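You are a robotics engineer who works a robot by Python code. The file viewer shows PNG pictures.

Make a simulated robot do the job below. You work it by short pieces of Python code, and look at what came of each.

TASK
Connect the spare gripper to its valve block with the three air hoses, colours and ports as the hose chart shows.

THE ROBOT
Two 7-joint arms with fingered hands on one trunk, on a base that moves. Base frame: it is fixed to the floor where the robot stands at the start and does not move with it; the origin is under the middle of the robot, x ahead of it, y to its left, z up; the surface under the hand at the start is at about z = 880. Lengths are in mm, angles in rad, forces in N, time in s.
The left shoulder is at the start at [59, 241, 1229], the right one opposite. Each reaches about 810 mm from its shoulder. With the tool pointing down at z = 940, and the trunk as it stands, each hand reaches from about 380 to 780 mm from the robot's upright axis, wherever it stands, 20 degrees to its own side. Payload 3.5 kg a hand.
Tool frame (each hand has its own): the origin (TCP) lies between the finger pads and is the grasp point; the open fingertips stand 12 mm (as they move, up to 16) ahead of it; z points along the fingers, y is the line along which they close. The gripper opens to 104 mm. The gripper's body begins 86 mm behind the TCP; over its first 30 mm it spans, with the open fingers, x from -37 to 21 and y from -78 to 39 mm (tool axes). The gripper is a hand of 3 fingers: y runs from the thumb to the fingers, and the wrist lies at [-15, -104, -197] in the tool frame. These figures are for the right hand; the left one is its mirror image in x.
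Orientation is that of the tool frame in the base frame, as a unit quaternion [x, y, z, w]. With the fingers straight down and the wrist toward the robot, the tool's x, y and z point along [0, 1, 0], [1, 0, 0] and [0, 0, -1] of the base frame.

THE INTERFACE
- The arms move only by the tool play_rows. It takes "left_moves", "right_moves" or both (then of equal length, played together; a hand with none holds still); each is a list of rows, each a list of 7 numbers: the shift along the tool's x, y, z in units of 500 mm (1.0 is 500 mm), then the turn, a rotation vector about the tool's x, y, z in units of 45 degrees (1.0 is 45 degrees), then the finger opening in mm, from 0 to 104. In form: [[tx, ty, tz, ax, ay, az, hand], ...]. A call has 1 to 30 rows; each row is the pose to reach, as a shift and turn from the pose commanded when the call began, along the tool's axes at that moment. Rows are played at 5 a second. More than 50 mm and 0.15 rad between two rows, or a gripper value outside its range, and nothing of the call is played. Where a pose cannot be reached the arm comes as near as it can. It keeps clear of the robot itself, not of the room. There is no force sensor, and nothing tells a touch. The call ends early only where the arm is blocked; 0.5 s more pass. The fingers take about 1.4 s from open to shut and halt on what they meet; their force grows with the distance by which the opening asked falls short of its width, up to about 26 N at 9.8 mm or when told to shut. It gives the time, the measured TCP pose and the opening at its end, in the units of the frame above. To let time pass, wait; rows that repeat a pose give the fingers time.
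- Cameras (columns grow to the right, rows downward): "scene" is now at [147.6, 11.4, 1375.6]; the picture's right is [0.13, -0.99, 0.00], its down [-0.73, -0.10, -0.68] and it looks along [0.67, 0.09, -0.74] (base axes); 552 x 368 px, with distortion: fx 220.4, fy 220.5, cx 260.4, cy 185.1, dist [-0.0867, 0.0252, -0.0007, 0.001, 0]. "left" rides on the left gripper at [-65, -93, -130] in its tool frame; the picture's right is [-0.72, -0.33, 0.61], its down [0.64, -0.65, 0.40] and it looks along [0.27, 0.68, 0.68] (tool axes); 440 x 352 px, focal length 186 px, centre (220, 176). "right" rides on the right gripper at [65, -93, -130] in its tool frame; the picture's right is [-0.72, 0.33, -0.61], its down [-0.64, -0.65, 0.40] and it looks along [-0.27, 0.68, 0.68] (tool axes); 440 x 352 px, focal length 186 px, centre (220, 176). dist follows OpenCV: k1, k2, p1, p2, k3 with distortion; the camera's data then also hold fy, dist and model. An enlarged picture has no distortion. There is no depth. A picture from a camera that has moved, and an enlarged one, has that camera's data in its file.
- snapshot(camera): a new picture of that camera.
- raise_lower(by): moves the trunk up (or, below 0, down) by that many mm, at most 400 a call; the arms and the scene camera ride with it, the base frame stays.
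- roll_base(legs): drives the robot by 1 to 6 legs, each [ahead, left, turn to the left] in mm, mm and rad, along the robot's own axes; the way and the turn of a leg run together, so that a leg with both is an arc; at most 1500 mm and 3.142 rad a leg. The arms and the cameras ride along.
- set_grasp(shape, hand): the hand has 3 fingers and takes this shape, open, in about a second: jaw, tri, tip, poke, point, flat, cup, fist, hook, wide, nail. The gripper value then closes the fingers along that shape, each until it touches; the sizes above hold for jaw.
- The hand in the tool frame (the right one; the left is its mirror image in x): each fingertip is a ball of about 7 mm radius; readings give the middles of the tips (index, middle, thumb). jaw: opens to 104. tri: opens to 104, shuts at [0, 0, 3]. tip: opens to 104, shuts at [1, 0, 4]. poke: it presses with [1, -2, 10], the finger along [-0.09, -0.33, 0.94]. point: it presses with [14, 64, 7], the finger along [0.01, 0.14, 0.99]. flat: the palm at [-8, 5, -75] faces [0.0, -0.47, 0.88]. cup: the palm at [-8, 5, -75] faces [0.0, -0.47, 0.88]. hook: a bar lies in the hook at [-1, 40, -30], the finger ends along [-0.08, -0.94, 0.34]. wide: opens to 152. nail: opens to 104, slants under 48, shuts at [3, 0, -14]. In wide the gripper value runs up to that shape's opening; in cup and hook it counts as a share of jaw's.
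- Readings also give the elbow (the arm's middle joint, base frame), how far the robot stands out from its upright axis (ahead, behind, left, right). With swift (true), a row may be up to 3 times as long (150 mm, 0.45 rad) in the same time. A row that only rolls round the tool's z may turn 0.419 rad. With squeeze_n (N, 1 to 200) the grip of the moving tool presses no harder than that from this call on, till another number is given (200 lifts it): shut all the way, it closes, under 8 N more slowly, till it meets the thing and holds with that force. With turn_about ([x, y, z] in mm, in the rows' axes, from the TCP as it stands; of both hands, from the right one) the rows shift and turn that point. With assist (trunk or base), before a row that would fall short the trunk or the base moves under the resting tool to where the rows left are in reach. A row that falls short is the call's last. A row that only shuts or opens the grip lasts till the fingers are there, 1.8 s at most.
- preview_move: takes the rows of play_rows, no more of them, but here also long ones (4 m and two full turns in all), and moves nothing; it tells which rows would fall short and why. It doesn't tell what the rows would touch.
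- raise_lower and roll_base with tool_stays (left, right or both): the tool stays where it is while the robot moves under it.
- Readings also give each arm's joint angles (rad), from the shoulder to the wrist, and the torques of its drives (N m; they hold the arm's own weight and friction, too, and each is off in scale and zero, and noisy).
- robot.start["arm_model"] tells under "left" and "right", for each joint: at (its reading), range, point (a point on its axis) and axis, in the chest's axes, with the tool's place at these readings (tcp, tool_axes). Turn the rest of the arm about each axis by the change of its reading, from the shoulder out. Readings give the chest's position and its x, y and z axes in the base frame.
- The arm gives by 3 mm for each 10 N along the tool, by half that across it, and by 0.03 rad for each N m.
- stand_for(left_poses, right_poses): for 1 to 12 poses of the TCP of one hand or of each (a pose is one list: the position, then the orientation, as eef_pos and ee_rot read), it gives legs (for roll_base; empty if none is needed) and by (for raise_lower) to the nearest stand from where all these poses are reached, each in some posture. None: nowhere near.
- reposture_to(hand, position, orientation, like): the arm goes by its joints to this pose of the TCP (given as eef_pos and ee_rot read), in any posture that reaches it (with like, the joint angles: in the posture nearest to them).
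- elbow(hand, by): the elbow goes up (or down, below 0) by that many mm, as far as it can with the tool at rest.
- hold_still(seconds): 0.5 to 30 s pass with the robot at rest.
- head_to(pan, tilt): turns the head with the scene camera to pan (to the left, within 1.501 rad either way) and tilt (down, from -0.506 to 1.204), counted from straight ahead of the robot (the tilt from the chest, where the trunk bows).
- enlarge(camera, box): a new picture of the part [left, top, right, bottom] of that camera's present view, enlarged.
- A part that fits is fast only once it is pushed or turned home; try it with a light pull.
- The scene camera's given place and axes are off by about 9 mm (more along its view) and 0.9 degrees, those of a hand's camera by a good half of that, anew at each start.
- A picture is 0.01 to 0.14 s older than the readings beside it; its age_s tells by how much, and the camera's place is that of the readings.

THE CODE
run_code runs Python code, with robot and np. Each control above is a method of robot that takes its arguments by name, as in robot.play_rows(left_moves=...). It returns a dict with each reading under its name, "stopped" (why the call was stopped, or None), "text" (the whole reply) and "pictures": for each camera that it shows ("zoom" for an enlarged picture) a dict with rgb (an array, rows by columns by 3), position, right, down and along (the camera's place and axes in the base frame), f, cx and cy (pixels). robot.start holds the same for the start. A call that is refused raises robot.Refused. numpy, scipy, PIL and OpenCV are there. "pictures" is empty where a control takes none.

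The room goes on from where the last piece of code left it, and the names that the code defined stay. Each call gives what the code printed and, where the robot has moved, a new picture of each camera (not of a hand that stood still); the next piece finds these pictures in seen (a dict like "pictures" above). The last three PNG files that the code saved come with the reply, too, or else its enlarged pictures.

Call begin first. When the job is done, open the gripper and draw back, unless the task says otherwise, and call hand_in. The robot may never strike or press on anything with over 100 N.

Request:
begin()

```text
The code runs in /workdir/runs/start0.
t: 0.0
left_eef_pos: [419.8, 331.2, 1206.3]
left_ee_rot: [0.707, 0.707, 0.0, 0.0]
left_opening: 103.5
left_shape: jaw
left_fingertips: [[-5.2, 57.9, 2.8], [10.3, 58.8, 3.1], [-0.3, -59.3, 1.7]]
left_joint angles: [1.26, 1.045, -0.321, 2.147, 1.293, -2.009, 0.731]
left_joint torques: [6.47, 2.72, 3.75, -1.55, -0.38, 0.31, -0.1]
left_elbow: [216.0, 497.7, 1190.2]
right_eef_pos: [504.8, -76.5, 1263.8]
right_ee_rot: [0.707, 0.707, -0.001, 0.0]
right_opening: 103.5
right_shape: jaw
right_fingertips: [[5.9, 58.3, 2.6], [-11.1, 59.2, 4.0], [-0.1, -58.4, 1.4]]
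right_joint angles: [1.829, 0.297, -0.951, 1.634, 1.077, -2.011, 1.075]
right_joint torques: [14.97, 2.37, 5.46, -1.4, -0.54, 0.22, 0.09]
right_elbow: [349.8, -305.3, 1287.6]
trunk travel left (down, up): [-325.0, 429.0]
robot x, y, heading: [-1.3, 0.6, 0.002]
stands out: [581.0, 240.0, 574.0, 378.0]
chest position: [38.5, 0.8, 1232.6]
chest axes: [[0.9941, 0.0, -0.1082], [0.0, 1.0, 0.0], [0.1082, 0.0, 0.9941]]
head pan, tilt: [0.129, 0.826]
at 0 s; pictures: scene, right, left
```

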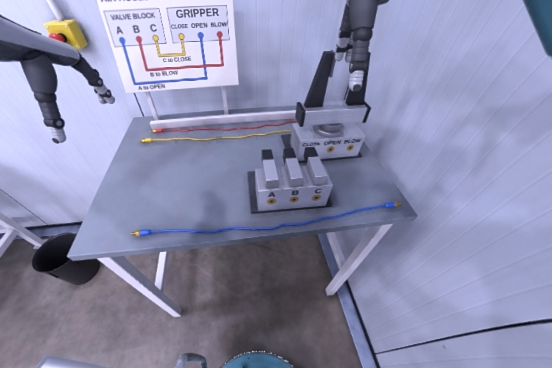

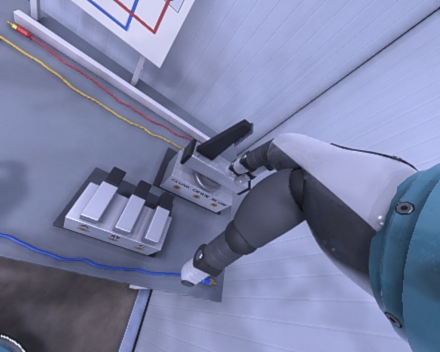

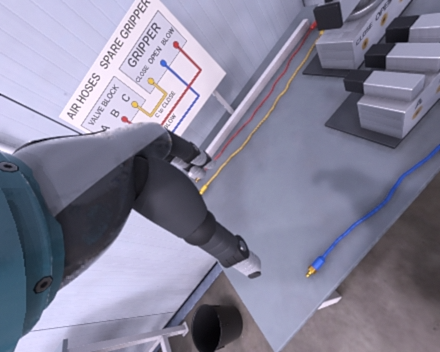

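```python
from PIL import Image
import json
print({k:(v if k not in('pictures','text') else None) for k,v in robot.start.items()})
def save(p,name,s=1):
    im=Image.fromarray(p['rgb'] if isinstance(p,dict) else p)
    if s!=1: im=im.resize((int(im.width*s),int(im.height*s)),Image.LANCZOS)
    im.save(name)
def Z(cam,box,name):
    r=robot.enlarge(camera=cam,box=box)
    p=r['pictures']['zoom']; save(p,name); return p
z1=Z('scene',[90,0,250,106],'a.png')
z2=Z('scene',[240,100,400,220],'b.png')
z3=Z('scene',[110,90,430,260],'c.png')
print({k:v for k,v in z1.items() if k!='rgb'}, z1['rgb'].shape)
print({k:v for k,v in robot.start['pictures']['scene'].items() if k!='rgb'})
```

```text
{'stopped': None, 'text': None, 't': 0.0, 'left_eef_pos': [419.8, 331.2, 1206.3], 'left_ee_rot': [0.707, 0.707, 0.0, 0.0], 'left_opening': 103.5, 'left_shape': 'jaw', 'left_fingertips': [[-5.2, 57.9, 2.8], [10.3, 58.8, 3.1], [-0.3, -59.3, 1.7]], 'left_joint angles': [1.26, 1.045, -0.321, 2.147, 1.293, -2.009, 0.731], 'left_joint torques': [6.47, 2.72, 3.75, -1.55, -0.38, 0.31, -0.1], 'left_elbow': [216.0, 497.7, 1190.2], 'right_eef_pos': [504.8, -76.5, 1263.8], 'right_ee_rot': [0.707, 0.707, -0.001, 0.0], 'right_opening': 103.5, 'right_shape': 'jaw', 'right_fingertips': [[5.9, 58.3, 2.6], [-11.1, 59.2, 4.0], [-0.1, -58.4, 1.4]], 'right_joint angles': [1.829, 0.297, -0.951, 1.634, 1.077, -2.011, 1.075], 'right_joint torques': [14.97, 2.37, 5.46, -1.4, -0.54, 0.22, 0.09], 'right_elbow': [349.8, -305.3, 1287.6], 'trunk travel left (down, up)': [-325.0, 429.0], 'robot x, y, heading': [-1.3, 0.6, 0.002], 'stands out': [581.0, 240.0, 574.0, 378.0], 'chest position': [38.5, 0.8, 1232.6], 'chest axes': [[0.9941, 0.0, -0.1082], [0.0, 1.0, 0.0], [0.1082, 0.0, 0.9941]], 'head pan, tilt': [0.129, 0.826],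 'pictures': None, 'arm_model': {'left': {'at': [1.2596, 1.04475, -0.32132, 2.14745, 1.29329, -2.00922, 0.73112], 'range': [[-1.15192, 2.96706], [-0.40143, 2.56563], [-2.56563, 2.56563], [0.03491, 2.51327], [-2.86234, 2.86234], [-2.00713, 2.00713], [-3.00197, 3.00197]], 'point': [[20.0, 173.5, 0.0], [20.0, 240.5, 0.0], [63.3, 318.8, -13.9], [180.0, 496.8, -22.8], [218.0, 461.3, 55.0], [256.1, 346.9, 200.9], [293.7, 346.9, 160.8]], 'axis': [[0.0, -1.0, 0.0], [0.3062, 0.0, 0.952], [-0.478, -0.8648, 0.1538], [0.6844, -0.4764, -0.5519], [-0.2009, 0.6044, -0.7709], [-0.4866, -0.7446, -0.457], [-0.6845, -0.0001, 0.729]], 'slides': [False, False, False, False, False, False, False], 'tcp': [381.2, 331.8, 16.1], 'tool_axes': [[-0.0003, 1.0, -0.0002], [0.9942, 0.0003, 0.1079], [0.1079, -0.0001, -0.9942]]}, 'right': {'at': [1.8298, 0.29636, -0.95208, 1.63415, 1.07704, -2.00992, 1.07512], 'range': [[-1.15192, 2.96706], [-0.40143, 2.56563], [-2.56563, 2.56563], [0.03491, 2.51327], [-2.86234, 2.86234], [-2.00713, 2.00713], [-3.00197, 3.00197]], 'point': [[20.0, -173.5, 0.0], [20.0, -240.5, 0.0], [103.7, -266.9, 22.2], [301.2, -306.2, 91.7], [329.9, -242.3, 153.8], [334.2, -91.6, 268.3], [371.8, -91.6, 228.2]], 'axis': [[0.0, -1.0, 0.0], [0.2561, 0.0, -0.9667], [0.9245, -0.2921, 0.2449], [-0.3724, -0.5548, 0.744], [0.0227, 0.796, 0.6049], [0.6405, -0.4762, 0.6025], [0.6851, -0.0002, -0.7285]], 'slides': [False, False, False, False, False, False, False], 'tcp': [459.4, -76.5, 83.6], 'tool_axes': [[0.0006, 1.0, 0.0002], [0.9941, -0.0006, 0.1087], [0.1087, 0.0002, -0.9941]]}}}
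{'position': array([ 147.6,   11.4, 1375.6]), 'right': array([ 0.1291, -0.9916,  0.    ]), 'down': array([-0.7293, -0.095 , -0.6776]), 'along': array([ 0.6719,  0.0875, -0.7354]), 'f': 685.9, 'cx': 579.2, 'cy': 620.9, 'age_s': 0.042} (372, 552, 3)
{'position': array([ 147.6,   11.4, 1375.6]), 'right': array([ 0.1291, -0.9916,  0.    ]), 'down': array([-0.7293, -0.095 , -0.6776]), 'along': array([ 0.6719,  0.0875, -0.7354]), 'f': 220.4, 'cx': 260.4, 'cy': 185.1, 'fy': 220.5, 'dist': array([-0.0867,  0.0252, -0.0007,  0.001 ,  0.    ]), 'model': 'radial', 'age_s': 0.042}
at 0 s; pictures: a.png, b.png, c.png
```

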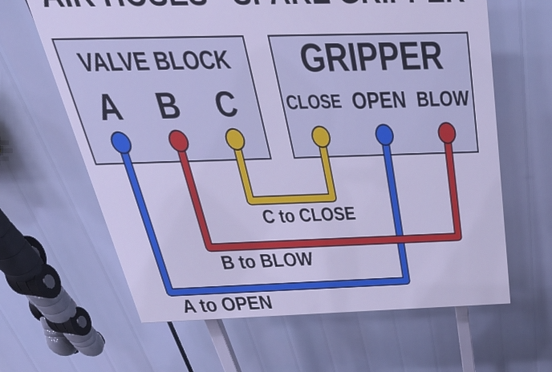

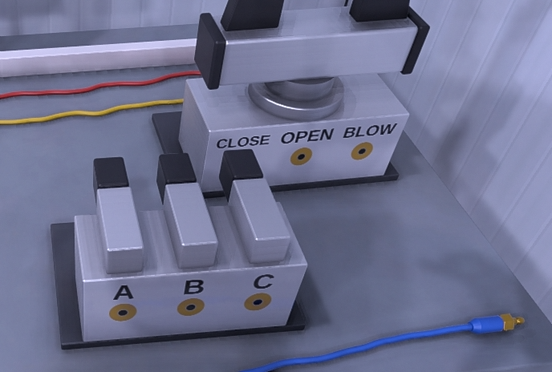

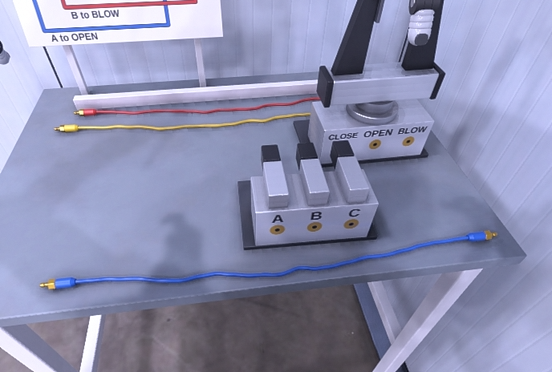

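```python
import cv2
from scipy.spatial.transform import Rotation as Rot
np.set_printoptions(precision=3,suppress=True,linewidth=160)
def ray(p,u,v):
    if 'dist' in p and p.get('dist') is not None:
        K=np.array([[p['f'],0,p['cx']],[0,p.get('fy',p['f']),p['cy']],[0,0,1]])
        x,y=cv2.undistortPoints(np.array([[[u,v]]],float),K,np.array(p['dist'],float))[0,0]
    else:
        x,y=(u-p['cx'])/p['f'],(v-p['cy'])/p['f']
    d=np.array(p['along'])+x*np.array(p['right'])+y*np.array(p['down'])
    return np.array(p['position'],float),d/np.linalg.norm(d)
def onz(p,u,v,z):
    o,d=ray(p,u,v); return o+d*(z-o[2])/d[2]
def proj(p,X):
    X=np.array(X,float)-p['position']
    c=np.array([X@p['right'],X@p['down'],X@p['along']])
    x,y=c[0]/c[2],c[1]/c[2]
    if 'dist' in p and p.get('dist') is not None:
        k1,k2,p1,p2,k3=p['dist'];r2=x*x+y*y;f=1+k1*r2+k2*r2*r2+k3*r2**3
        x,y=x*f+2*p1*x*y+p2*(r2+2*x*x),y*f+p1*(r2+2*y*y)+2*p2*x*y
    return np.array([p['cx']+p['f']*x,p['cy']+p.get('fy',p['f'])*y])
def tri(rays):
    A=np.zeros((3,3));b=np.zeros(3)
    for o,d in rays:
        M=np.eye(3)-np.outer(d,d);A+=M;b+=M@o
    X=np.linalg.solve(A,b)
    return X,[round(float(np.linalg.norm(np.cross(X-o,d))),2) for o,d in rays]
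S0=robot.start['pictures']['scene']
for n,uv in dict(blueL=(140,233),blueR=(395,204),yelL=(146,140),redL=(157,130),c1=(68,257),c2=(416,217),c3=(134,117),vb1=(251,214),vb2=(333,206),g2=(362,155)).items():
    print(n,onz(S0,*uv,880))
r=robot.head_to(pan=0.2,tilt=0.35)
save(r['pictures']['scene'],'a.png',2)
```

```text
blueL [390.923 360.472 880.   ]
blueR [ 576.54  -327.939  880.   ]
yelL [779.297 543.194 880.   ]
redL [849.851 530.611 880.   ]
c1 [299.01  511.056 880.   ]
c2 [ 536.02  -376.171  880.   ]
c3 [938.92  687.492 880.   ]
vb1 [490.63   81.987 880.   ]
vb2 [ 547.008 -144.186  880.   ]
g2 [ 791.928 -270.394  880.   ]
Traceback (most recent call last):
  File "code2", line 33, in <module>
    save(r['pictures']['scene'],'a.png',2)
         ~~~~~~~~~~~~~^^^^^^^^^
KeyError: 'scene'
at 1 s; pictures: scene
```

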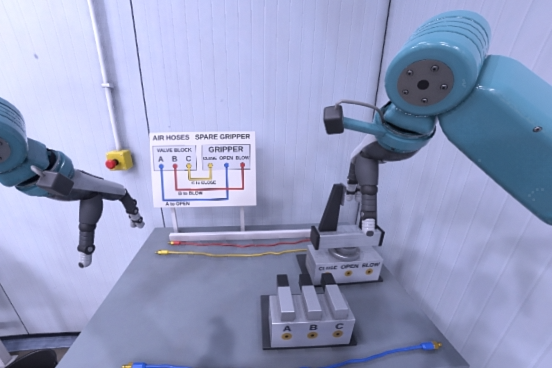

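```python
for n,uv in dict(w1=(330,245),w2=(372,366),leg1=(331,293),leg2=(177,315),bin=(65,280),base=(258,352)).items():
    print(n,onz(S0,*uv,0))
r=robot.head_to(pan=0.129,tilt=0.826)
S1=robot.snapshot(camera='scene')['pictures']['scene']
z1=Z('scene',[115,213,175,253],'a.png')
z2=Z('scene',[365,185,425,225],'b.png')
z3=Z('scene',[250,170,340,230],'c.png')
```

```text
w1 [ 911.476 -370.794    0.   ]
w2 [ 253.049 -537.916    0.   ]
leg1 [ 590.909 -355.027    0.   ]
leg2 [353.887 514.002   0.   ]
bin [ 424.972 1307.245    0.   ]
base [246.476  37.407   0.   ]
at 3 s; pictures: scene, a.png, b.png, c.png
```

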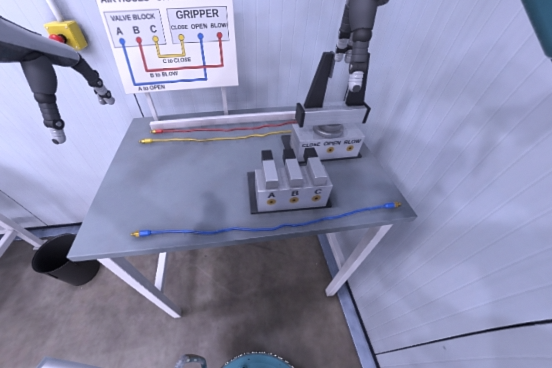

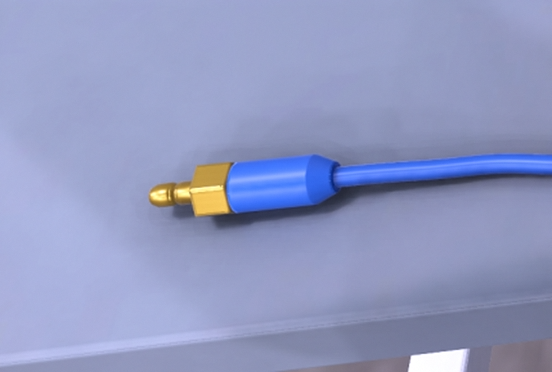

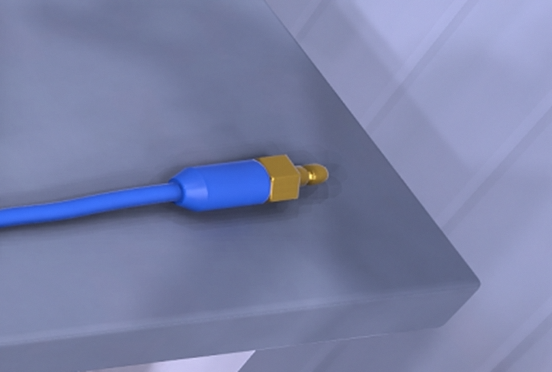

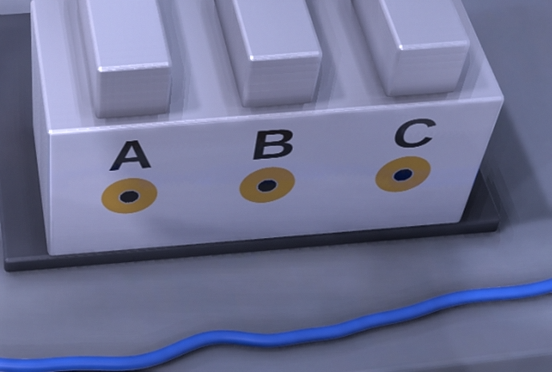

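```python
zs=Z('scene',[240,110,390,215],'a.png')
zr=Z('right',[45,120,260,275],'b.png')
zl=Z('left',[290,0,440,150],'c.png')
```

```text
at 3 s; pictures: a.png, b.png, c.png
```

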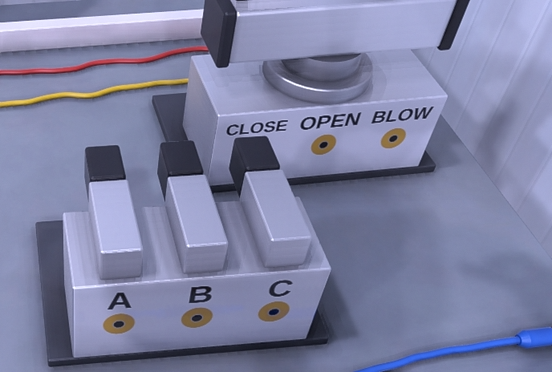

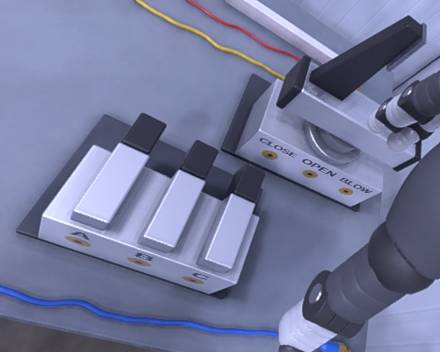

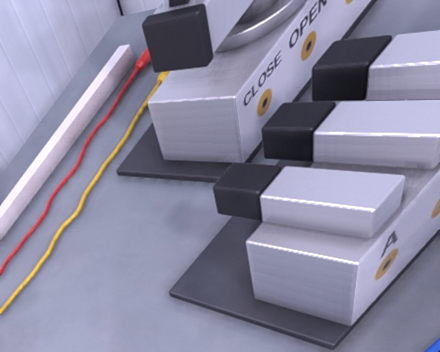

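```python
TH=np.radians(15.0)
def Rz(a): return np.array([[np.cos(a),-np.sin(a),0],[np.sin(a),np.cos(a),0],[0,0,1]])
def toT(X): return Rz(-TH)@np.array(X,float)
def toB(X): return Rz(TH)@np.array(X,float)
pts={'A':[(zs,118,323),(zr,78,239),(zl,386,263)],
'B':[(zs,197,317),(zr,139,261)],
'C':[(zs,273,311),(zr,193,279)],
'CLOSE':[(zr,270,155),(zl,264,102)],
'OPEN':[(zs,323,144),(zr,310,173),(zl,309,45)],
'BLOW':[(zs,393,138),(zr,346,191)],
'vb_ftl':[(zs,72,288),(zr,42,215),(zl,358,263)],
'vb_ftr':[(zs,330,266),(zr,236,283)],
'vb_btl':[(zs,63,213),(zr,93,146),(zl,248,238)],
'vb_pl_fl':[(zs,48,362),(zr,16,230),(zl,333,346)],
'vb_pl_bl':[(zs,36,223),(zr,106,114),(zl,170,293)],
'solC_btl':[(zs,234,138),(zr,243,165),(zl,329,42)],
'solC_btr':[(zs,268,137),(zr,264,173)],
'solA_btl':[(zs,85,148),(zr,142,113),(zl,231,163)],
'g_ftl':[(zs,217,116),(zr,257,132),(zl,236,96)],
'g_ftr':[(zs,447,95),(zr,383,190)],
'g_btl':[(zs,189,57),(zr,275,79),(zl,150,94)],
'g_pl_bl':[(zs,153,96),(zr,253,73),(zl,117,172)],
}
for k,v in pts.items():
    X,e=tri([ray(*a) for a in v]); print(k,toT(X).round(1),e)
print('red R',toT(onz(zl,146,55,888)),'yel R',toT(onz(zl,163,76,888)), 'bar end',toT(onz(zl,135,65,880)))
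```

```text
A [ 502.4 -110.3  924.3] [7.91, 5.23, 6.7]
B [ 498.6 -170.5  919. ] [5.41, 5.41]
C [ 496.1 -230.6  920.1] [5.47, 5.47]
CLOSE [ 691.6 -275.7  924.6] [8.17, 8.17]
OPEN [ 689.2 -339.6  927.6] [6.92, 8.01, 8.4]
BLOW [ 679.2 -404.4  932.1] [6.06, 6.06]
vb_ftl [503.3 -75.8 968.4] [8.11, 5.97, 6.43]
vb_ftr [ 493.6 -263.   970.3] [5.14, 5.14]
vb_btl [579.8 -78.6 971. ] [8.48, 7.37, 7.82]
vb_pl_fl [504.5 -56.1 879.5] [8.46, 6.39, 7.09]
vb_pl_bl [664.6 -62.2 878.9] [8.88, 8.46, 6.15]
solC_btl [ 600.7 -214.1 1021.2] [11.03, 5.27, 11.24]
solC_btr [ 612.  -246.4  999. ] [4.43, 4.43]
solA_btl [ 604.8 -101.7 1020.2] [13.43, 6.16, 10.11]
g_ftl [ 684.7 -228.3  972.6] [6.57, 9.57, 9.1]
g_ftr [ 684.  -445.2  974.2] [5.99, 5.99]
g_btl [ 774.4 -223.8  981.7] [9.21, 9.94, 12.2]
g_pl_bl [ 849.7 -210.5  881.8] [7.38, 10.29, 8.06]
red R [ 965.384 -420.165  888.   ] yel R [ 902.861 -374.599  888.   ] bar end [ 982.723 -413.163  880.   ]
at 3 s; pictures: none, as the robot has not moved
```

```python
def show(r):
    for k in ['t','stopped','left_eef_pos','left_ee_rot','left_opening','left_elbow','right_eef_pos','right_ee_rot','right_opening','right_elbow','robot x, y, heading','stands out','chest position']:
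        if k in r: print(' ',k,r[k])
r=robot.roll_base(legs=[[0,0,TH]]); show(r)
r=robot.head_to(pan=0,tilt=1.2); print(r['text'])
pa=robot.snapshot(camera='scene')['pictures']['scene']; save(pa,'a.png',1.5)
r=robot.head_to(pan=-1.2,tilt=0.9)
pb=robot.snapshot(camera='scene')['pictures']['scene']; save(pb,'b.png',1.5)
r=robot.head_to(pan=1.2,tilt=0.9)
pc=robot.snapshot(camera='scene')['pictures']['scene']; save(pc,'c.png',1.5)
r=robot.head_to(pan=0,tilt=0.8)
```

```text
t 4.0
  stopped None
  left_eef_pos [320.1, 428.5, 1205.0]
  left_ee_rot [0.61, 0.793, 0.0, 0.0]
  left_opening 103.5
  left_elbow [78.4, 533.5, 1190.1]
  right_eef_pos [508.4, 56.5, 1264.8]
  right_ee_rot [0.61, 0.792, 0.0, 0.0]
  right_opening 103.5
  right_elbow [415.3, -208.0, 1291.1]
  robot x, y, heading [-2.3, 3.9, 0.256]
  stands out [581.0, 240.0, 574.0, 378.0]
  chest position [36.4, 9.2, 1230.3]
t: 5.3
left_eef_pos: [319.3, 427.4, 1205.6]
left_ee_rot: [0.609, 0.793, 0.0, 0.0]
left_opening: 103.5
left_shape: jaw
left_fingertips: [[-5.2, 57.9, 2.8], [10.3, 58.8, 3.1], [-0.3, -59.3, 1.7]]
left_joint angles: [1.26, 1.045, -0.321, 2.147, 1.293, -2.009, 0.731]
left_joint torques: [6.58, 2.75, 4.01, -1.64, -0.37, 0.29, -0.08]
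left_elbow: [80.5, 535.3, 1187.7]
right_eef_pos: [508.0, 56.9, 1264.3]
right_ee_rot: [0.61, 0.792, 0.0, 0.0]
right_opening: 103.5
right_shape: jaw
right_fingertips: [[5.9, 58.3, 2.6], [-11.1, 59.2, 4.0], [-0.1, -58.4, 1.4]]
right_joint angles: [1.829, 0.297, -0.951, 1.634, 1.077, -2.011, 1.075]
right_joint torques: [15.0, 2.44, 5.58, -1.7, -0.61, 0.26, 0.17]
right_elbow: [417.2, -205.6, 1291.1]
trunk travel left (down, up): [-325.0, 429.0]
robot x, y, heading: [-2.3, 3.9, 0.258]
stands out: [581.0, 240.0, 574.0, 378.0]
chest position: [36.2, 9.7, 1230.3]
chest axes: [[0.9605, 0.2565, -0.1082], [-0.258, 0.9661, 0.0], [0.1045, 0.0279, 0.9941]]
head pan, tilt: [0.002, 1.199]
at 11 s; pictures: scene, right, left, a.png, b.png, c.png
```

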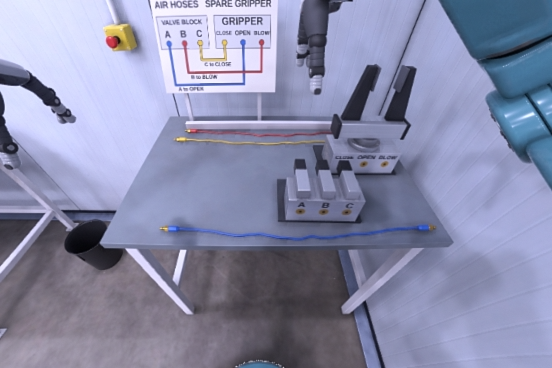

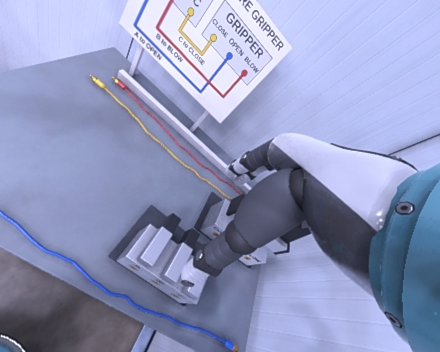

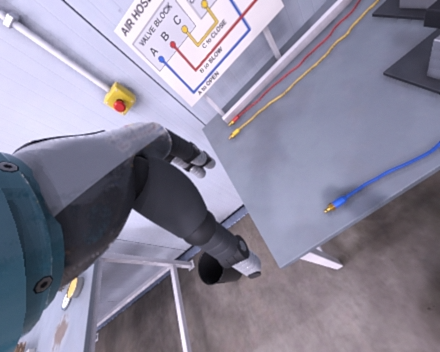

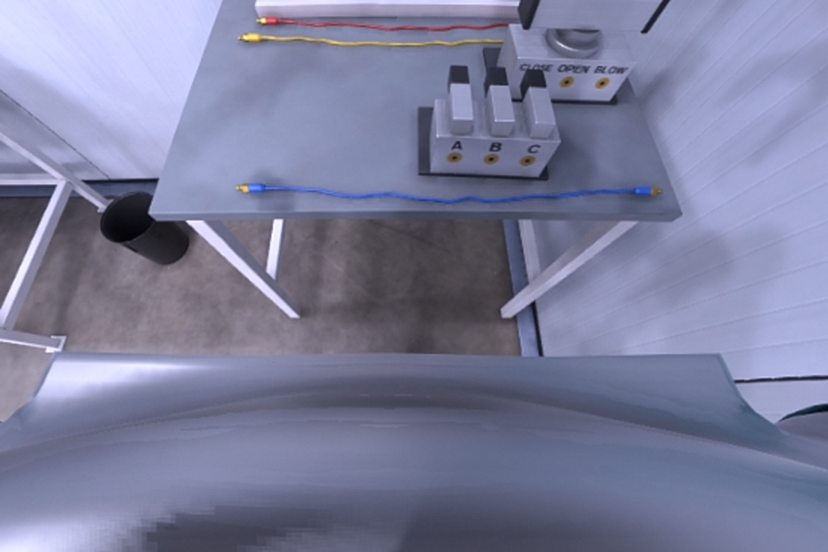

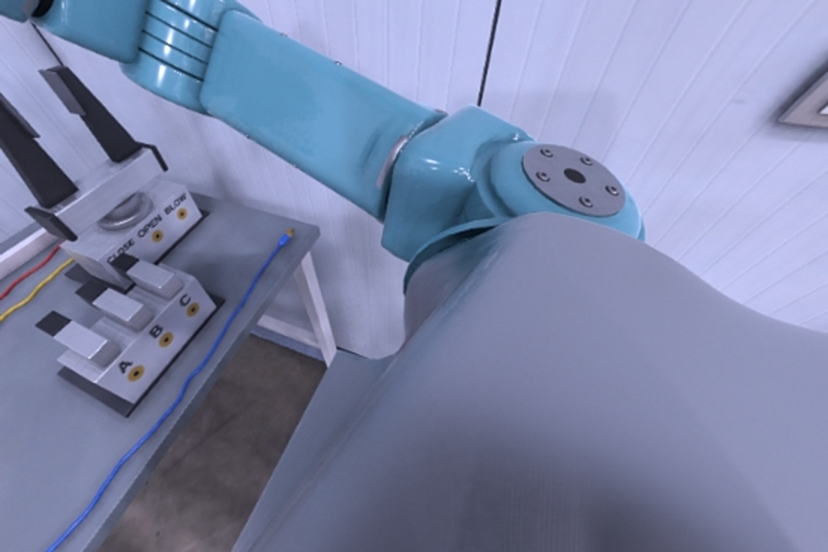

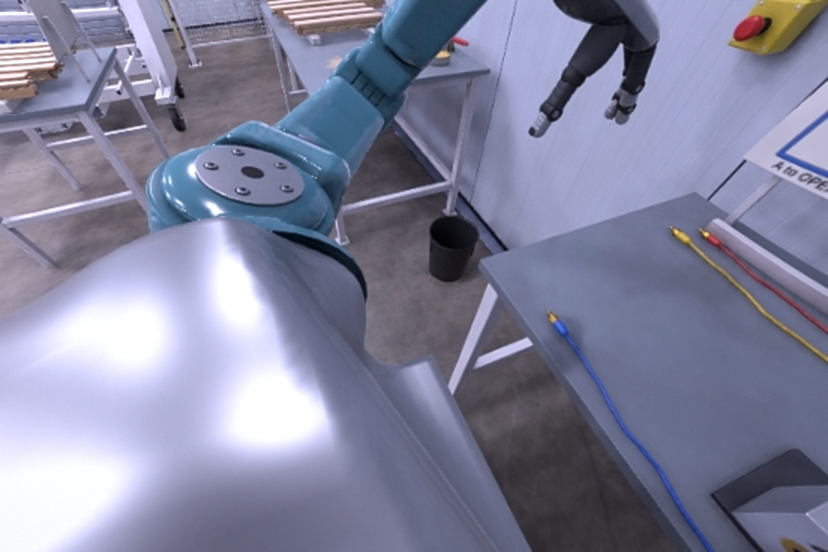

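```python
from scipy.spatial.transform import Slerp
from scipy.optimize import least_squares
def Rx(a): return Rot.from_rotvec([a,0,0]).as_matrix()
def Ry(a): return Rot.from_rotvec([0,a,0]).as_matrix()
R0={'left':np.array([[1,0,0],[0,-1,0],[0,0,-1.]]).T,'right':np.array([[-1,0,0],[0,1,0],[0,0,-1.]]).T}
def ORI(h,psi=0,lean=0,roll=0,pitch=0):
    d=np.radians
    return Rz(d(psi))@Ry(-d(pitch))@Rx(d(roll))@Ry(-d(lean))@R0[h]
ST={}
def upd(r):
    for k,v in r.items():
        if k not in('pictures','text'): ST[k]=v
    return r
def pose(h,r=None):
    r=r or ST
    return toT(r[h+'_eef_pos']),Rz(-TH)@Rot.from_quat(r[h+'_ee_rot']).as_matrix()
def plist(p,R): return list(map(float,toB(p)))+list(map(float,Rot.from_matrix(Rz(TH)@R).as_quat()))
r=robot.snapshot(camera='scene'); print(r.keys()); print(r['text'])
r=upd(robot.hold_still(seconds=0.5))
print(pose('left'),pose('right'))
L=lambda p,*a,**k: plist(p,ORI('left',*a,**k)); Rr=lambda p,*a,**k: plist(p,ORI('right',*a,**k))
tests={
'R pick blue':dict(right_poses=[Rr([472,-445,890],-90)]),
'R OPEN':dict(right_poses=[Rr([655,-338,925],0)]),
'R OPEN roll':dict(right_poses=[Rr([655,-338,925],0,0,-20)]),
'R BLOW roll':dict(right_poses=[Rr([655,-400,925],0,0,-20)]),
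'R CLOSE':dict(right_poses=[Rr([655,-277,925],0,0,0)]),
'R A':dict(right_poses=[Rr([470,-110,925],0)]),
'L pick blue':dict(left_poses=[L([471,230,890],90)]),
'L A':dict(left_poses=[L([470,-110,925],0)]),
'L C':dict(left_poses=[L([470,-230,925],0)]),
'L BLOW':dict(left_poses=[L([655,-400,925],0)]),
'L red':dict(left_poses=[L([958,280,890],90)]),
'L yel':dict(left_poses=[L([893,300,890],90)]),
}
for k,v in tests.items():
    try:
        r=robot.stand_for(**v); print(k,r['text'])
    except Exception as e: print(k,e)
```

```text
dict_keys(['stopped', 'text', 'taken', 'pictures'])
taken
(array([ 419.039,  330.196, 1205.6  ]), array([[ 0.001,  1.   ,  0.   ],
       [ 1.   , -0.001,  0.   ],
       [ 0.   ,  0.   , -1.   ]])) (array([ 505.417,  -76.519, 1264.3  ]), array([[ 0.004,  1.   ,  0.   ],
       [ 1.   , -0.004,  0.   ],
       [ 0.   ,  0.   , -1.   ]]))
R pick blue legs: []
by: 0.0
R OPEN legs: [[150.0, -75.0, 0.0]]
by: -100.0
R OPEN roll legs: [[150.0, 0.0, 0.0]]
by: -100.0
R BLOW roll legs: [[150.0, -75.0, 0.0]]
by: -100.0
R CLOSE legs: [[150.0, 0.0, 0.0]]
by: -100.0
R A legs: []
by: 0.0
L pick blue legs: []
by: 0.0
L A legs: []
by: -100.0
L C legs: [[75.0, -75.0, 0.0]]
by: 0.0
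L BLOW legs: [[300.0, -225.0, 0.0]]
by: 0.0
L red legs: [[300.0, 0.0, 0.0], [0.0, 0.0, -0.262]]
by: 0.0
L yel legs: [[300.0, 0.0, 0.0]]
by: 0.0
at 12 s; pictures: scene
```

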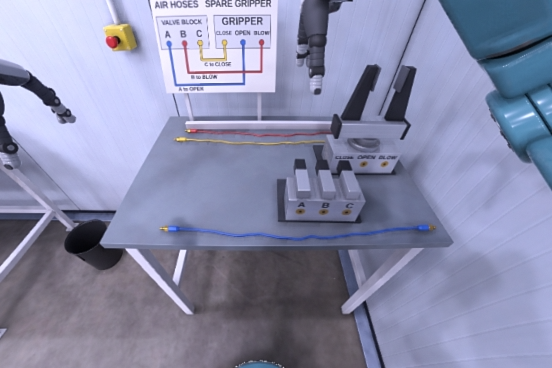

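```python
CMD={}
def sync(h=None):
    for k in ([h] if h else ['left','right']): CMD[k]=pose(k)
sync()
OPEN={'left':104.,'right':104.}
def path(h,way,step=30.,rstep=0.12,start=None):
    p0,Ra=start or CMD[h]; out=[]
    for w in way:
        p1=np.array(w[0],float) if w[0] is not None else p0; Rb=w[1] if w[1] is not None else Ra
        ang=np.linalg.norm(Rot.from_matrix(Ra.T@Rb).as_rotvec())
        n=max(1,int(np.ceil(max(np.linalg.norm(p1-p0)/step,ang/rstep)-1e-6)))
        sl=Slerp([0,1],Rot.from_matrix([Ra,Rb]))
        for i in range(1,n+1): out.append((p0+(p1-p0)*i/n,sl(i/n).as_matrix()))
        p0,Ra=p1,Rb
    return out
def rows(h,ps,op):
    p0,Ra=CMD[h]
    return [list(map(float,Ra.T@(p-p0)/500))+list(map(float,Rot.from_matrix(Ra.T@R).as_rotvec()/(np.pi/4)))+[float(op)] for p,R in ps]
def brief(h):
    p,R=pose(h); e=p-CMD[h][0]; a=np.degrees(Rot.from_matrix(R@CMD[h][1].T).as_rotvec())
    print(f"{h} t={ST['t']} p={p.round(1)} err={e.round(1)} aerr={a.round(1)} open={ST[h+'_opening']} elbow={toT(ST[h+'_elbow']).round(0)} q={np.round(ST[h+'_joint angles'],2)} chest={toT(ST['chest position']).round(0)}")
LAST={}
def go(h,way,op=None,step=30.,rstep=0.12,quiet=False,**kw):
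    if op is not None: OPEN[h]=op
    ps=path(h,way,step,rstep)
    while ps:
        ch,ps=ps[:30],ps[30:]
        r=upd(robot.play_rows(**{h+'_moves':rows(h,ch,OPEN[h])},**kw)); LAST['r']=r
        CMD[h]=ch[-1]
        if r['stopped'] or np.linalg.norm(pose(h)[0]-CMD[h][0])>12:
            print('STOPPED/SHORT',r['stopped'],r['text'][:400]); brief(h); sync(h); raise RuntimeError('stopped')
    if not quiet: brief(h)
    return r
def prev(h,way,step=100.,rstep=0.4):
    ps=path(h,way,step,rstep)
    r=robot.preview_move(**{h+'_moves':rows(h,ps[:30],OPEN[h])}); print('preview',h,len(ps),':',r['text']); return r
def grip(h,op,**kw):
    return go(h,[(None,None)],op=op,**kw)
def snap(c): return robot.snapshot(camera=c)['pictures'][c]
prev('left',[([300,330,1050],ORI('left',0))])
prev('left',[([300,330,1050],ORI('left',-30,0,-20))])
```

```text
preview left 4 : every row is in reach
left fingertips at the last pose, as now bent (base frame): [[214.0, 340.0, 1047.0], [231.0, 343.0, 1046.0], [190.0, 455.0, 1048.0]]
preview left 6 : every row is in reach
left fingertips at the last pose, as now bent (base frame): [[185.0, 346.0, 1067.0], [201.0, 340.0, 1067.0], [219.0, 450.0, 1028.0]]
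at 12 s; pictures: scene
```

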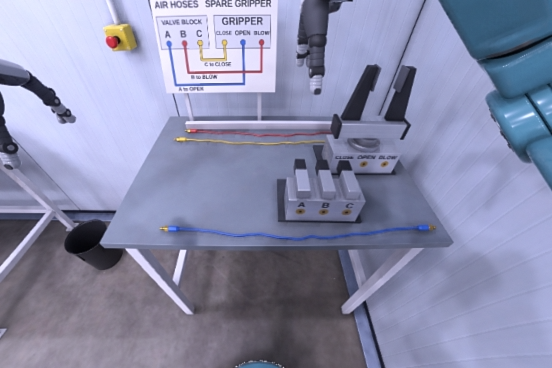

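```python
r=go('left',[([300,330,1050],ORI('left',-30,0,-20))])
save(snap('left'),'a.png',2)
```

```text
left t=16.0 p=[ 301.2  330.8 1050.1] err=[1.2 0.8 0.1] aerr=[ 0.1 -0.1  0.1] open=103.5 elbow=[ 130.  523. 1138.] q=[ 0.52  1.22 -0.23  1.79  2.33 -1.89 -1.47] chest=[  39.   -0. 1230.]
at 16 s; pictures: scene, left, a.png
```

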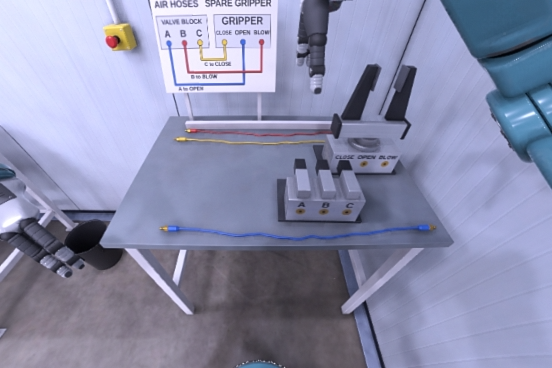

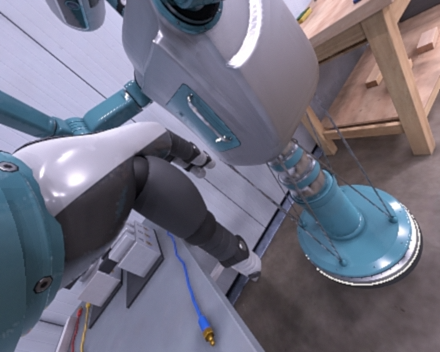

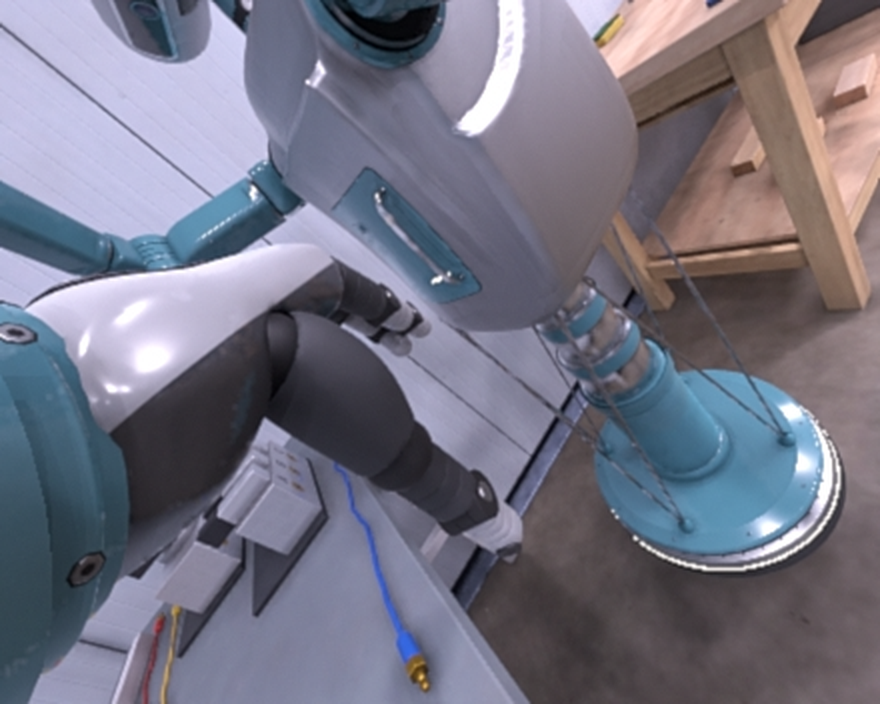

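```python
def rayT(p,u,v):
    o,d=ray(p,u,v); return toT(o),toT(d)
def onT(p,u,v,ax,val):
    o,d=rayT(p,u,v); return o+d*(val-o[ax])/d[ax]
pl=snap('left')
for n,uv in dict(h_top=(375,200),h_bot=(433,282),chest_bf=(470,328),chest_b=(540,322),col=(560,370),rod=(520,385),base=(598,460),chest_tf=(270,150)).items():
    print(n,onT(pl,uv[0]/2,uv[1]/2,1,0).round(0))
```

```text
h_top [ 109.    0. 1122.]
h_bot [134.   0. 995.]
chest_bf [145.   0. 906.]
chest_b [ 54.  -0. 808.]
col [ 88.   0. 718.]
rod [157.   0. 772.]
base [160.   0. 524.]
chest_tf [ 156.    0. 1239.]
at 16 s; pictures: none, as the robot has not moved
```

```python
go('left',[([350,250,1150],ORI('left',20,0,0))])
go('right',[([420,-200,1200],ORI('right',-50,0,0))])
def roll(du,dv,dth=0,**kw):
    r=upd(robot.roll_base(legs=[[du,dv,dth]],**kw)); sync(); x,y,hd=r['robot x, y, heading']
    print('base',toT([x,y,0])[:2].round(1),round(np.degrees(hd-TH),1),'stopped',r['stopped'],'stands',r['stands out']); return r
def lift(by,**kw):
    r=upd(robot.raise_lower(by=by,**kw)); sync(); print('chest',toT(r['chest position']).round(1),np.array(r['chest axes'])[2],r['stopped'],r['trunk travel left (down, up)']); return r
roll(130,0)
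lift(-70)
brief('left');brief('right')
```

```text
left t=18.1 p=[ 350.9  250.7 1151. ] err=[0.9 0.7 1. ] aerr=[-0.2 -0.2  0.3] open=103.5 elbow=[ 174.  516. 1180.] q=[ 1.07  1.2  -0.37  2.2   1.94 -1.56 -0.23] chest=[  39.   -0. 1230.]
right t=20.0 p=[ 419.4 -199.8 1200.4] err=[-0.6  0.2  0.4] aerr=[ 0.1 -0.2 -0. ] open=103.5 elbow=[ 239. -484. 1243.] q=[ 1.65  1.   -0.89  2.1   1.64 -1.55  0.42] chest=[  39.   -0. 1230.]
base [131.5   1.7] 0.0 stopped None stands [491.0, 240.0, 594.0, 558.0]
chest [ 190.    -0.8 1160.4] [0.16  0.043 0.986] None [-254.0, 500.0]
left t=23.1 p=[ 481.5  252.1 1081.4] err=[0. 0. 0.] aerr=[0. 0. 0.] open=103.5 elbow=[ 309.  523. 1105.] q=[ 1.03  1.22 -0.25  2.26  1.97 -1.57 -0.2 ] chest=[ 190.   -1. 1160.]
right t=23.1 p=[ 549.2 -199.1 1131.7] err=[0. 0. 0.] aerr=[0. 0. 0.] open=103.5 elbow=[ 401. -473. 1143.] q=[ 1.53  0.94 -0.63  2.18  1.6  -1.7   0.47] chest=[ 190.   -1. 1160.]
at 23 s; pictures: scene, right, left
```

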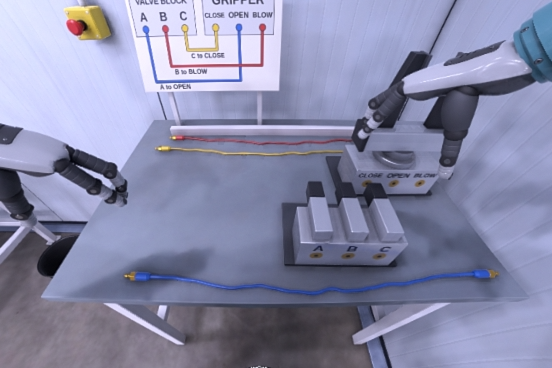

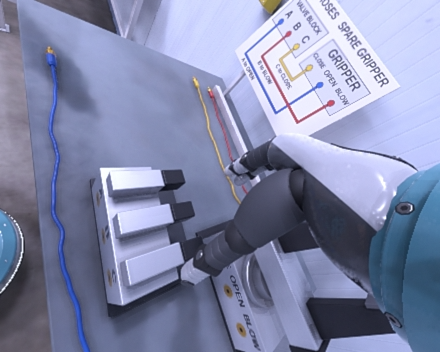

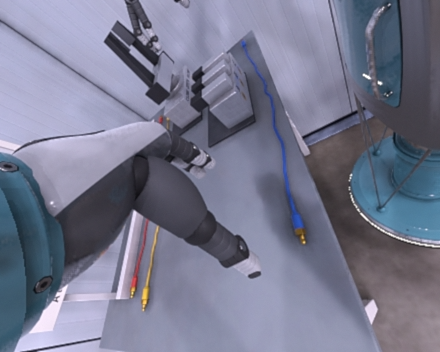

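```python
zw=Z('scene',[330,280,460,368],'a.png')
save(S0,'b.png',2)
```

```text
at 23 s; pictures: a.png, b.png
```

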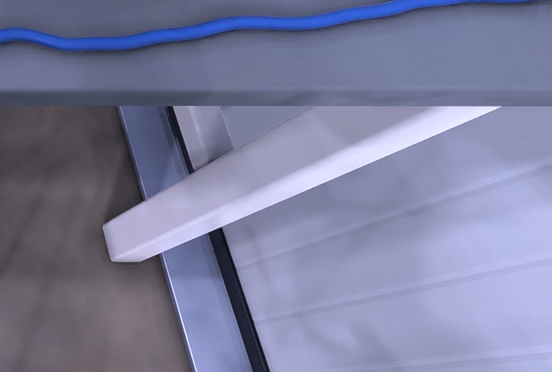

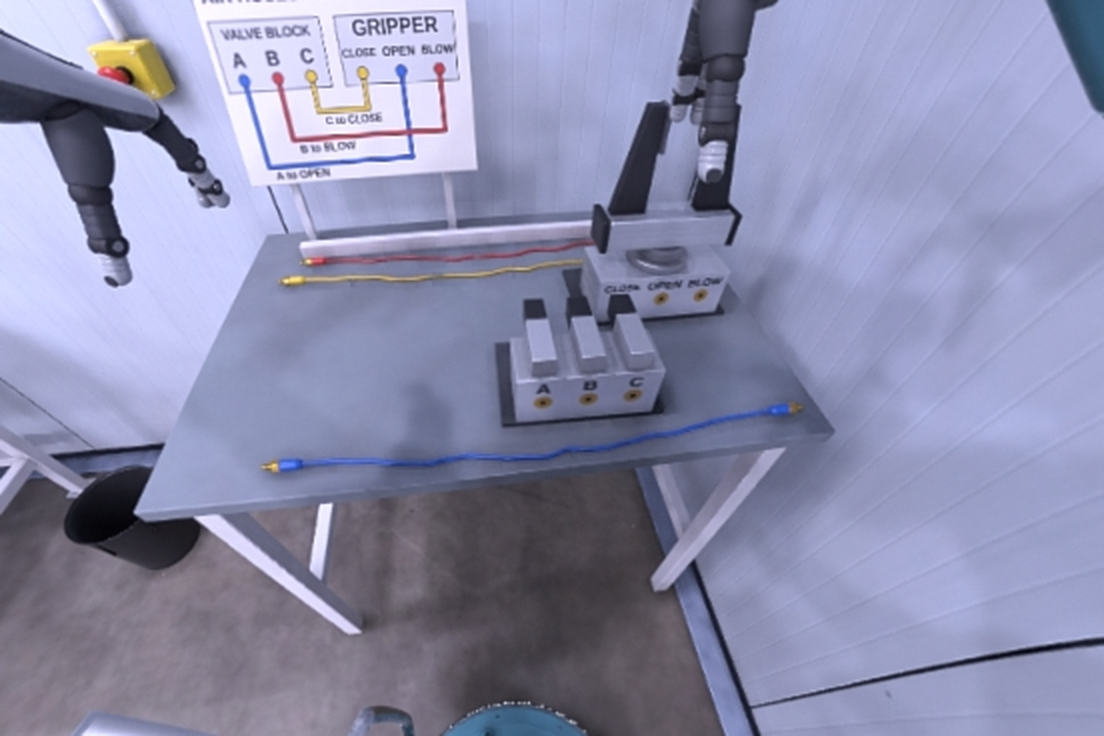

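```python
for uv in [(190,368),(118,107),(255,368),(268,368),(113,261)]: print(uv,onT(zw,*uv,2,0).round(0))
for uv in [(728/2,735/2),(637/2,470/2),(655/2,590/2)]: print(uv,onT(S0,*uv,2,0).round(0))
# wall seam triangulation: vertical seam seen from two stands
print(tri([rayT(S0,752/2,707/2),]+[rayT(zw,268,368)]))
```

```text
(190, 368) [ 365. -531.    0.]
(118, 107) [ 644. -533.    0.]
(255, 368) [ 365. -609.    0.]
(268, 368) [ 365. -624.    0.]
(113, 261) [ 467. -471.    0.]
(364.0, 367.5) [ 106. -543.    0.]
(318.5, 235.0) [ 871. -539.    0.]
(327.5, 295.0) [ 471. -471.    0.]
(array([ 189.306,  675.207, 2845.393]), [73.65, 73.65])
at 23 s; pictures: none, as the robot has not moved
```

```python
print(ST['right_joint torques'],ST['stands out'])
r=robot.head_to(pan=-0.9,tilt=0.6)
w1=snap('scene'); save(w1,'a.png',2)
roll(0,100)
print(ST['right_joint torques'])
w2=snap('scene'); save(w2,'b.png',2)
```

```text
[10.55, 4.06, 4.58, -2.48, -0.43, 0.49, 0.09] [489.0, 240.0, 597.0, 550.0]
base [129.6 102.6] 0.2 stopped None stands [490.0, 240.0, 597.0, 550.0]
[11.34, 3.5, 4.66, -2.83, -0.36, 0.42, 0.22]
at 26 s; pictures: scene, right, left, a.png, b.png
```

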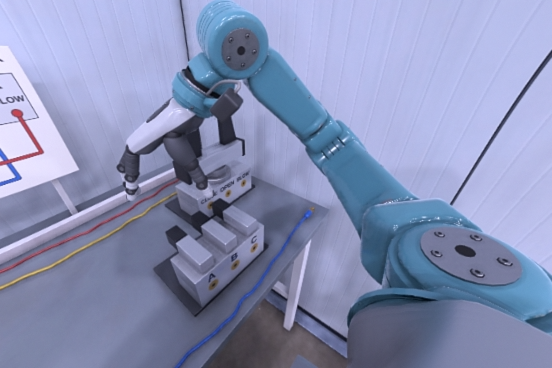

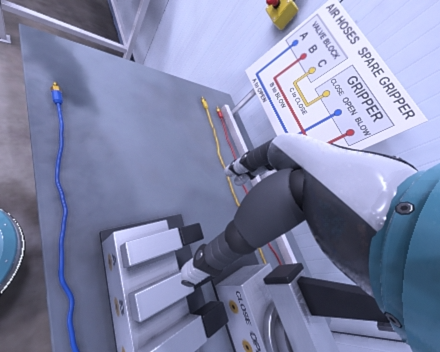

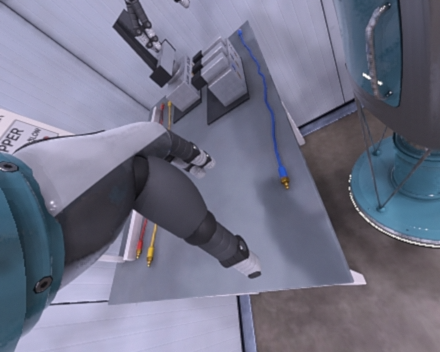

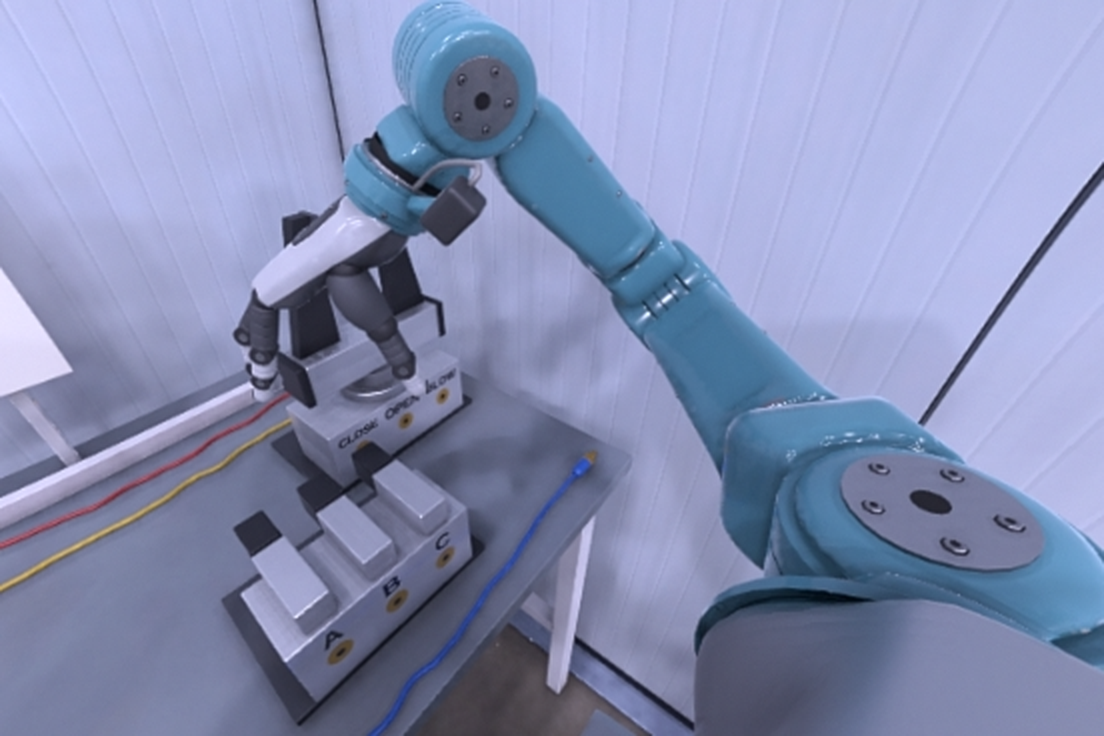

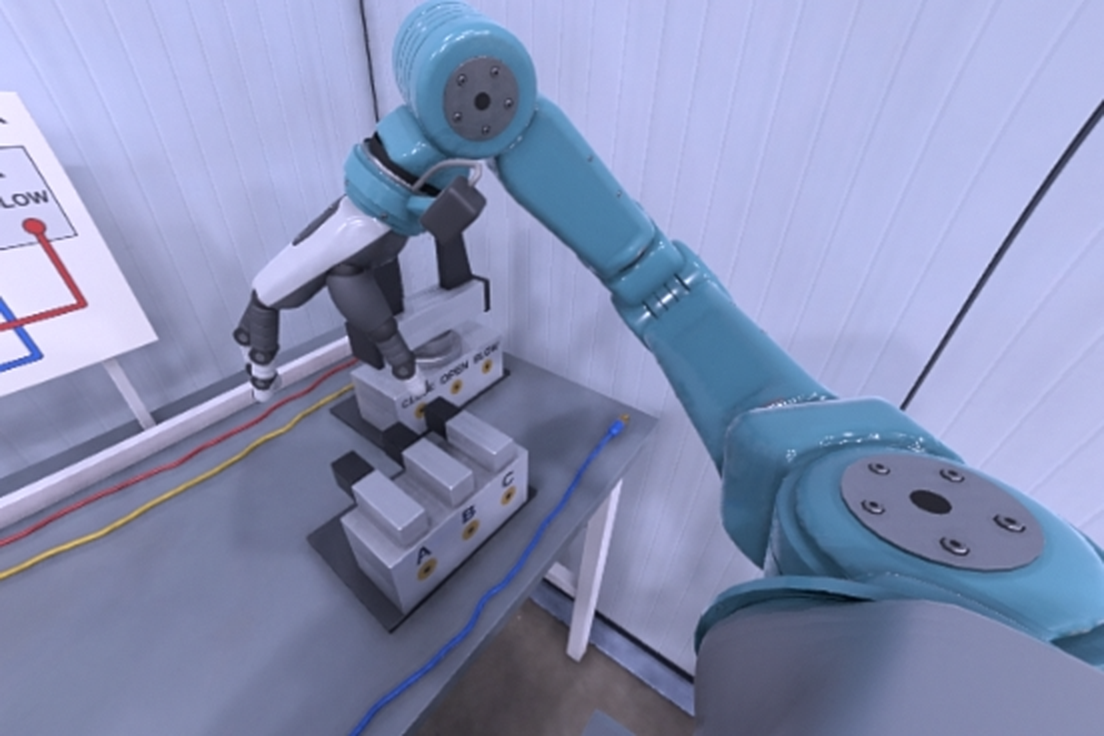

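```python
obs=[(S0,752/2,707/2),(S0,1100/2,641/2),(w1,922/2,422/2),(w1,1100/2,168/2),(w2,903/2,408/2),(w2,1100/2,104/2),(pb,479/1.5,104/1.5),(pb,498/1.5,3/1.5)]
A=np.zeros((2,2));b=np.zeros(2)
for p,u,v in obs:
    o,d=rayT(p,u,v); d2=d[:2]/np.linalg.norm(d[:2]); M=np.eye(2)-np.outer(d2,d2);A+=M;b+=M@o[:2]
    print(o.round(0),np.degrees(np.arctan2(d2[1],d2[0])).round(1), 'u at v=-550:',(o[0]+(-550-o[1])*d2[0]/d2[1]).round(0),' at -580:',(o[0]+(-580-o[1])*d2[0]/d2[1]).round(0))
print(np.linalg.solve(A,b))
```

```text
[ 146.  -27. 1376.] -89.5 u at v=-550: 150.0  at -580: 150.0
[ 146.  -27. 1376.] -89.6 u at v=-550: 149.0  at -580: 149.0
[ 279.  -77. 1325.] -103.5 u at v=-550: 166.0  at -580: 159.0
[ 279.  -77. 1325.] -103.4 u at v=-550: 167.0  at -580: 160.0
[ 279.   22. 1325.] -101.4 u at v=-550: 163.0  at -580: 157.0
[ 279.   22. 1325.] -101.2 u at v=-550: 165.0  at -580: 159.0
[  90.  -78. 1369.] -83.7 u at v=-550: 143.0  at -580: 146.0
[  90.  -78. 1369.] -83.6 u at v=-550: 143.0  at -580: 146.0
[ 150.315 -618.142]
at 26 s; pictures: none, as the robot has not moved
```

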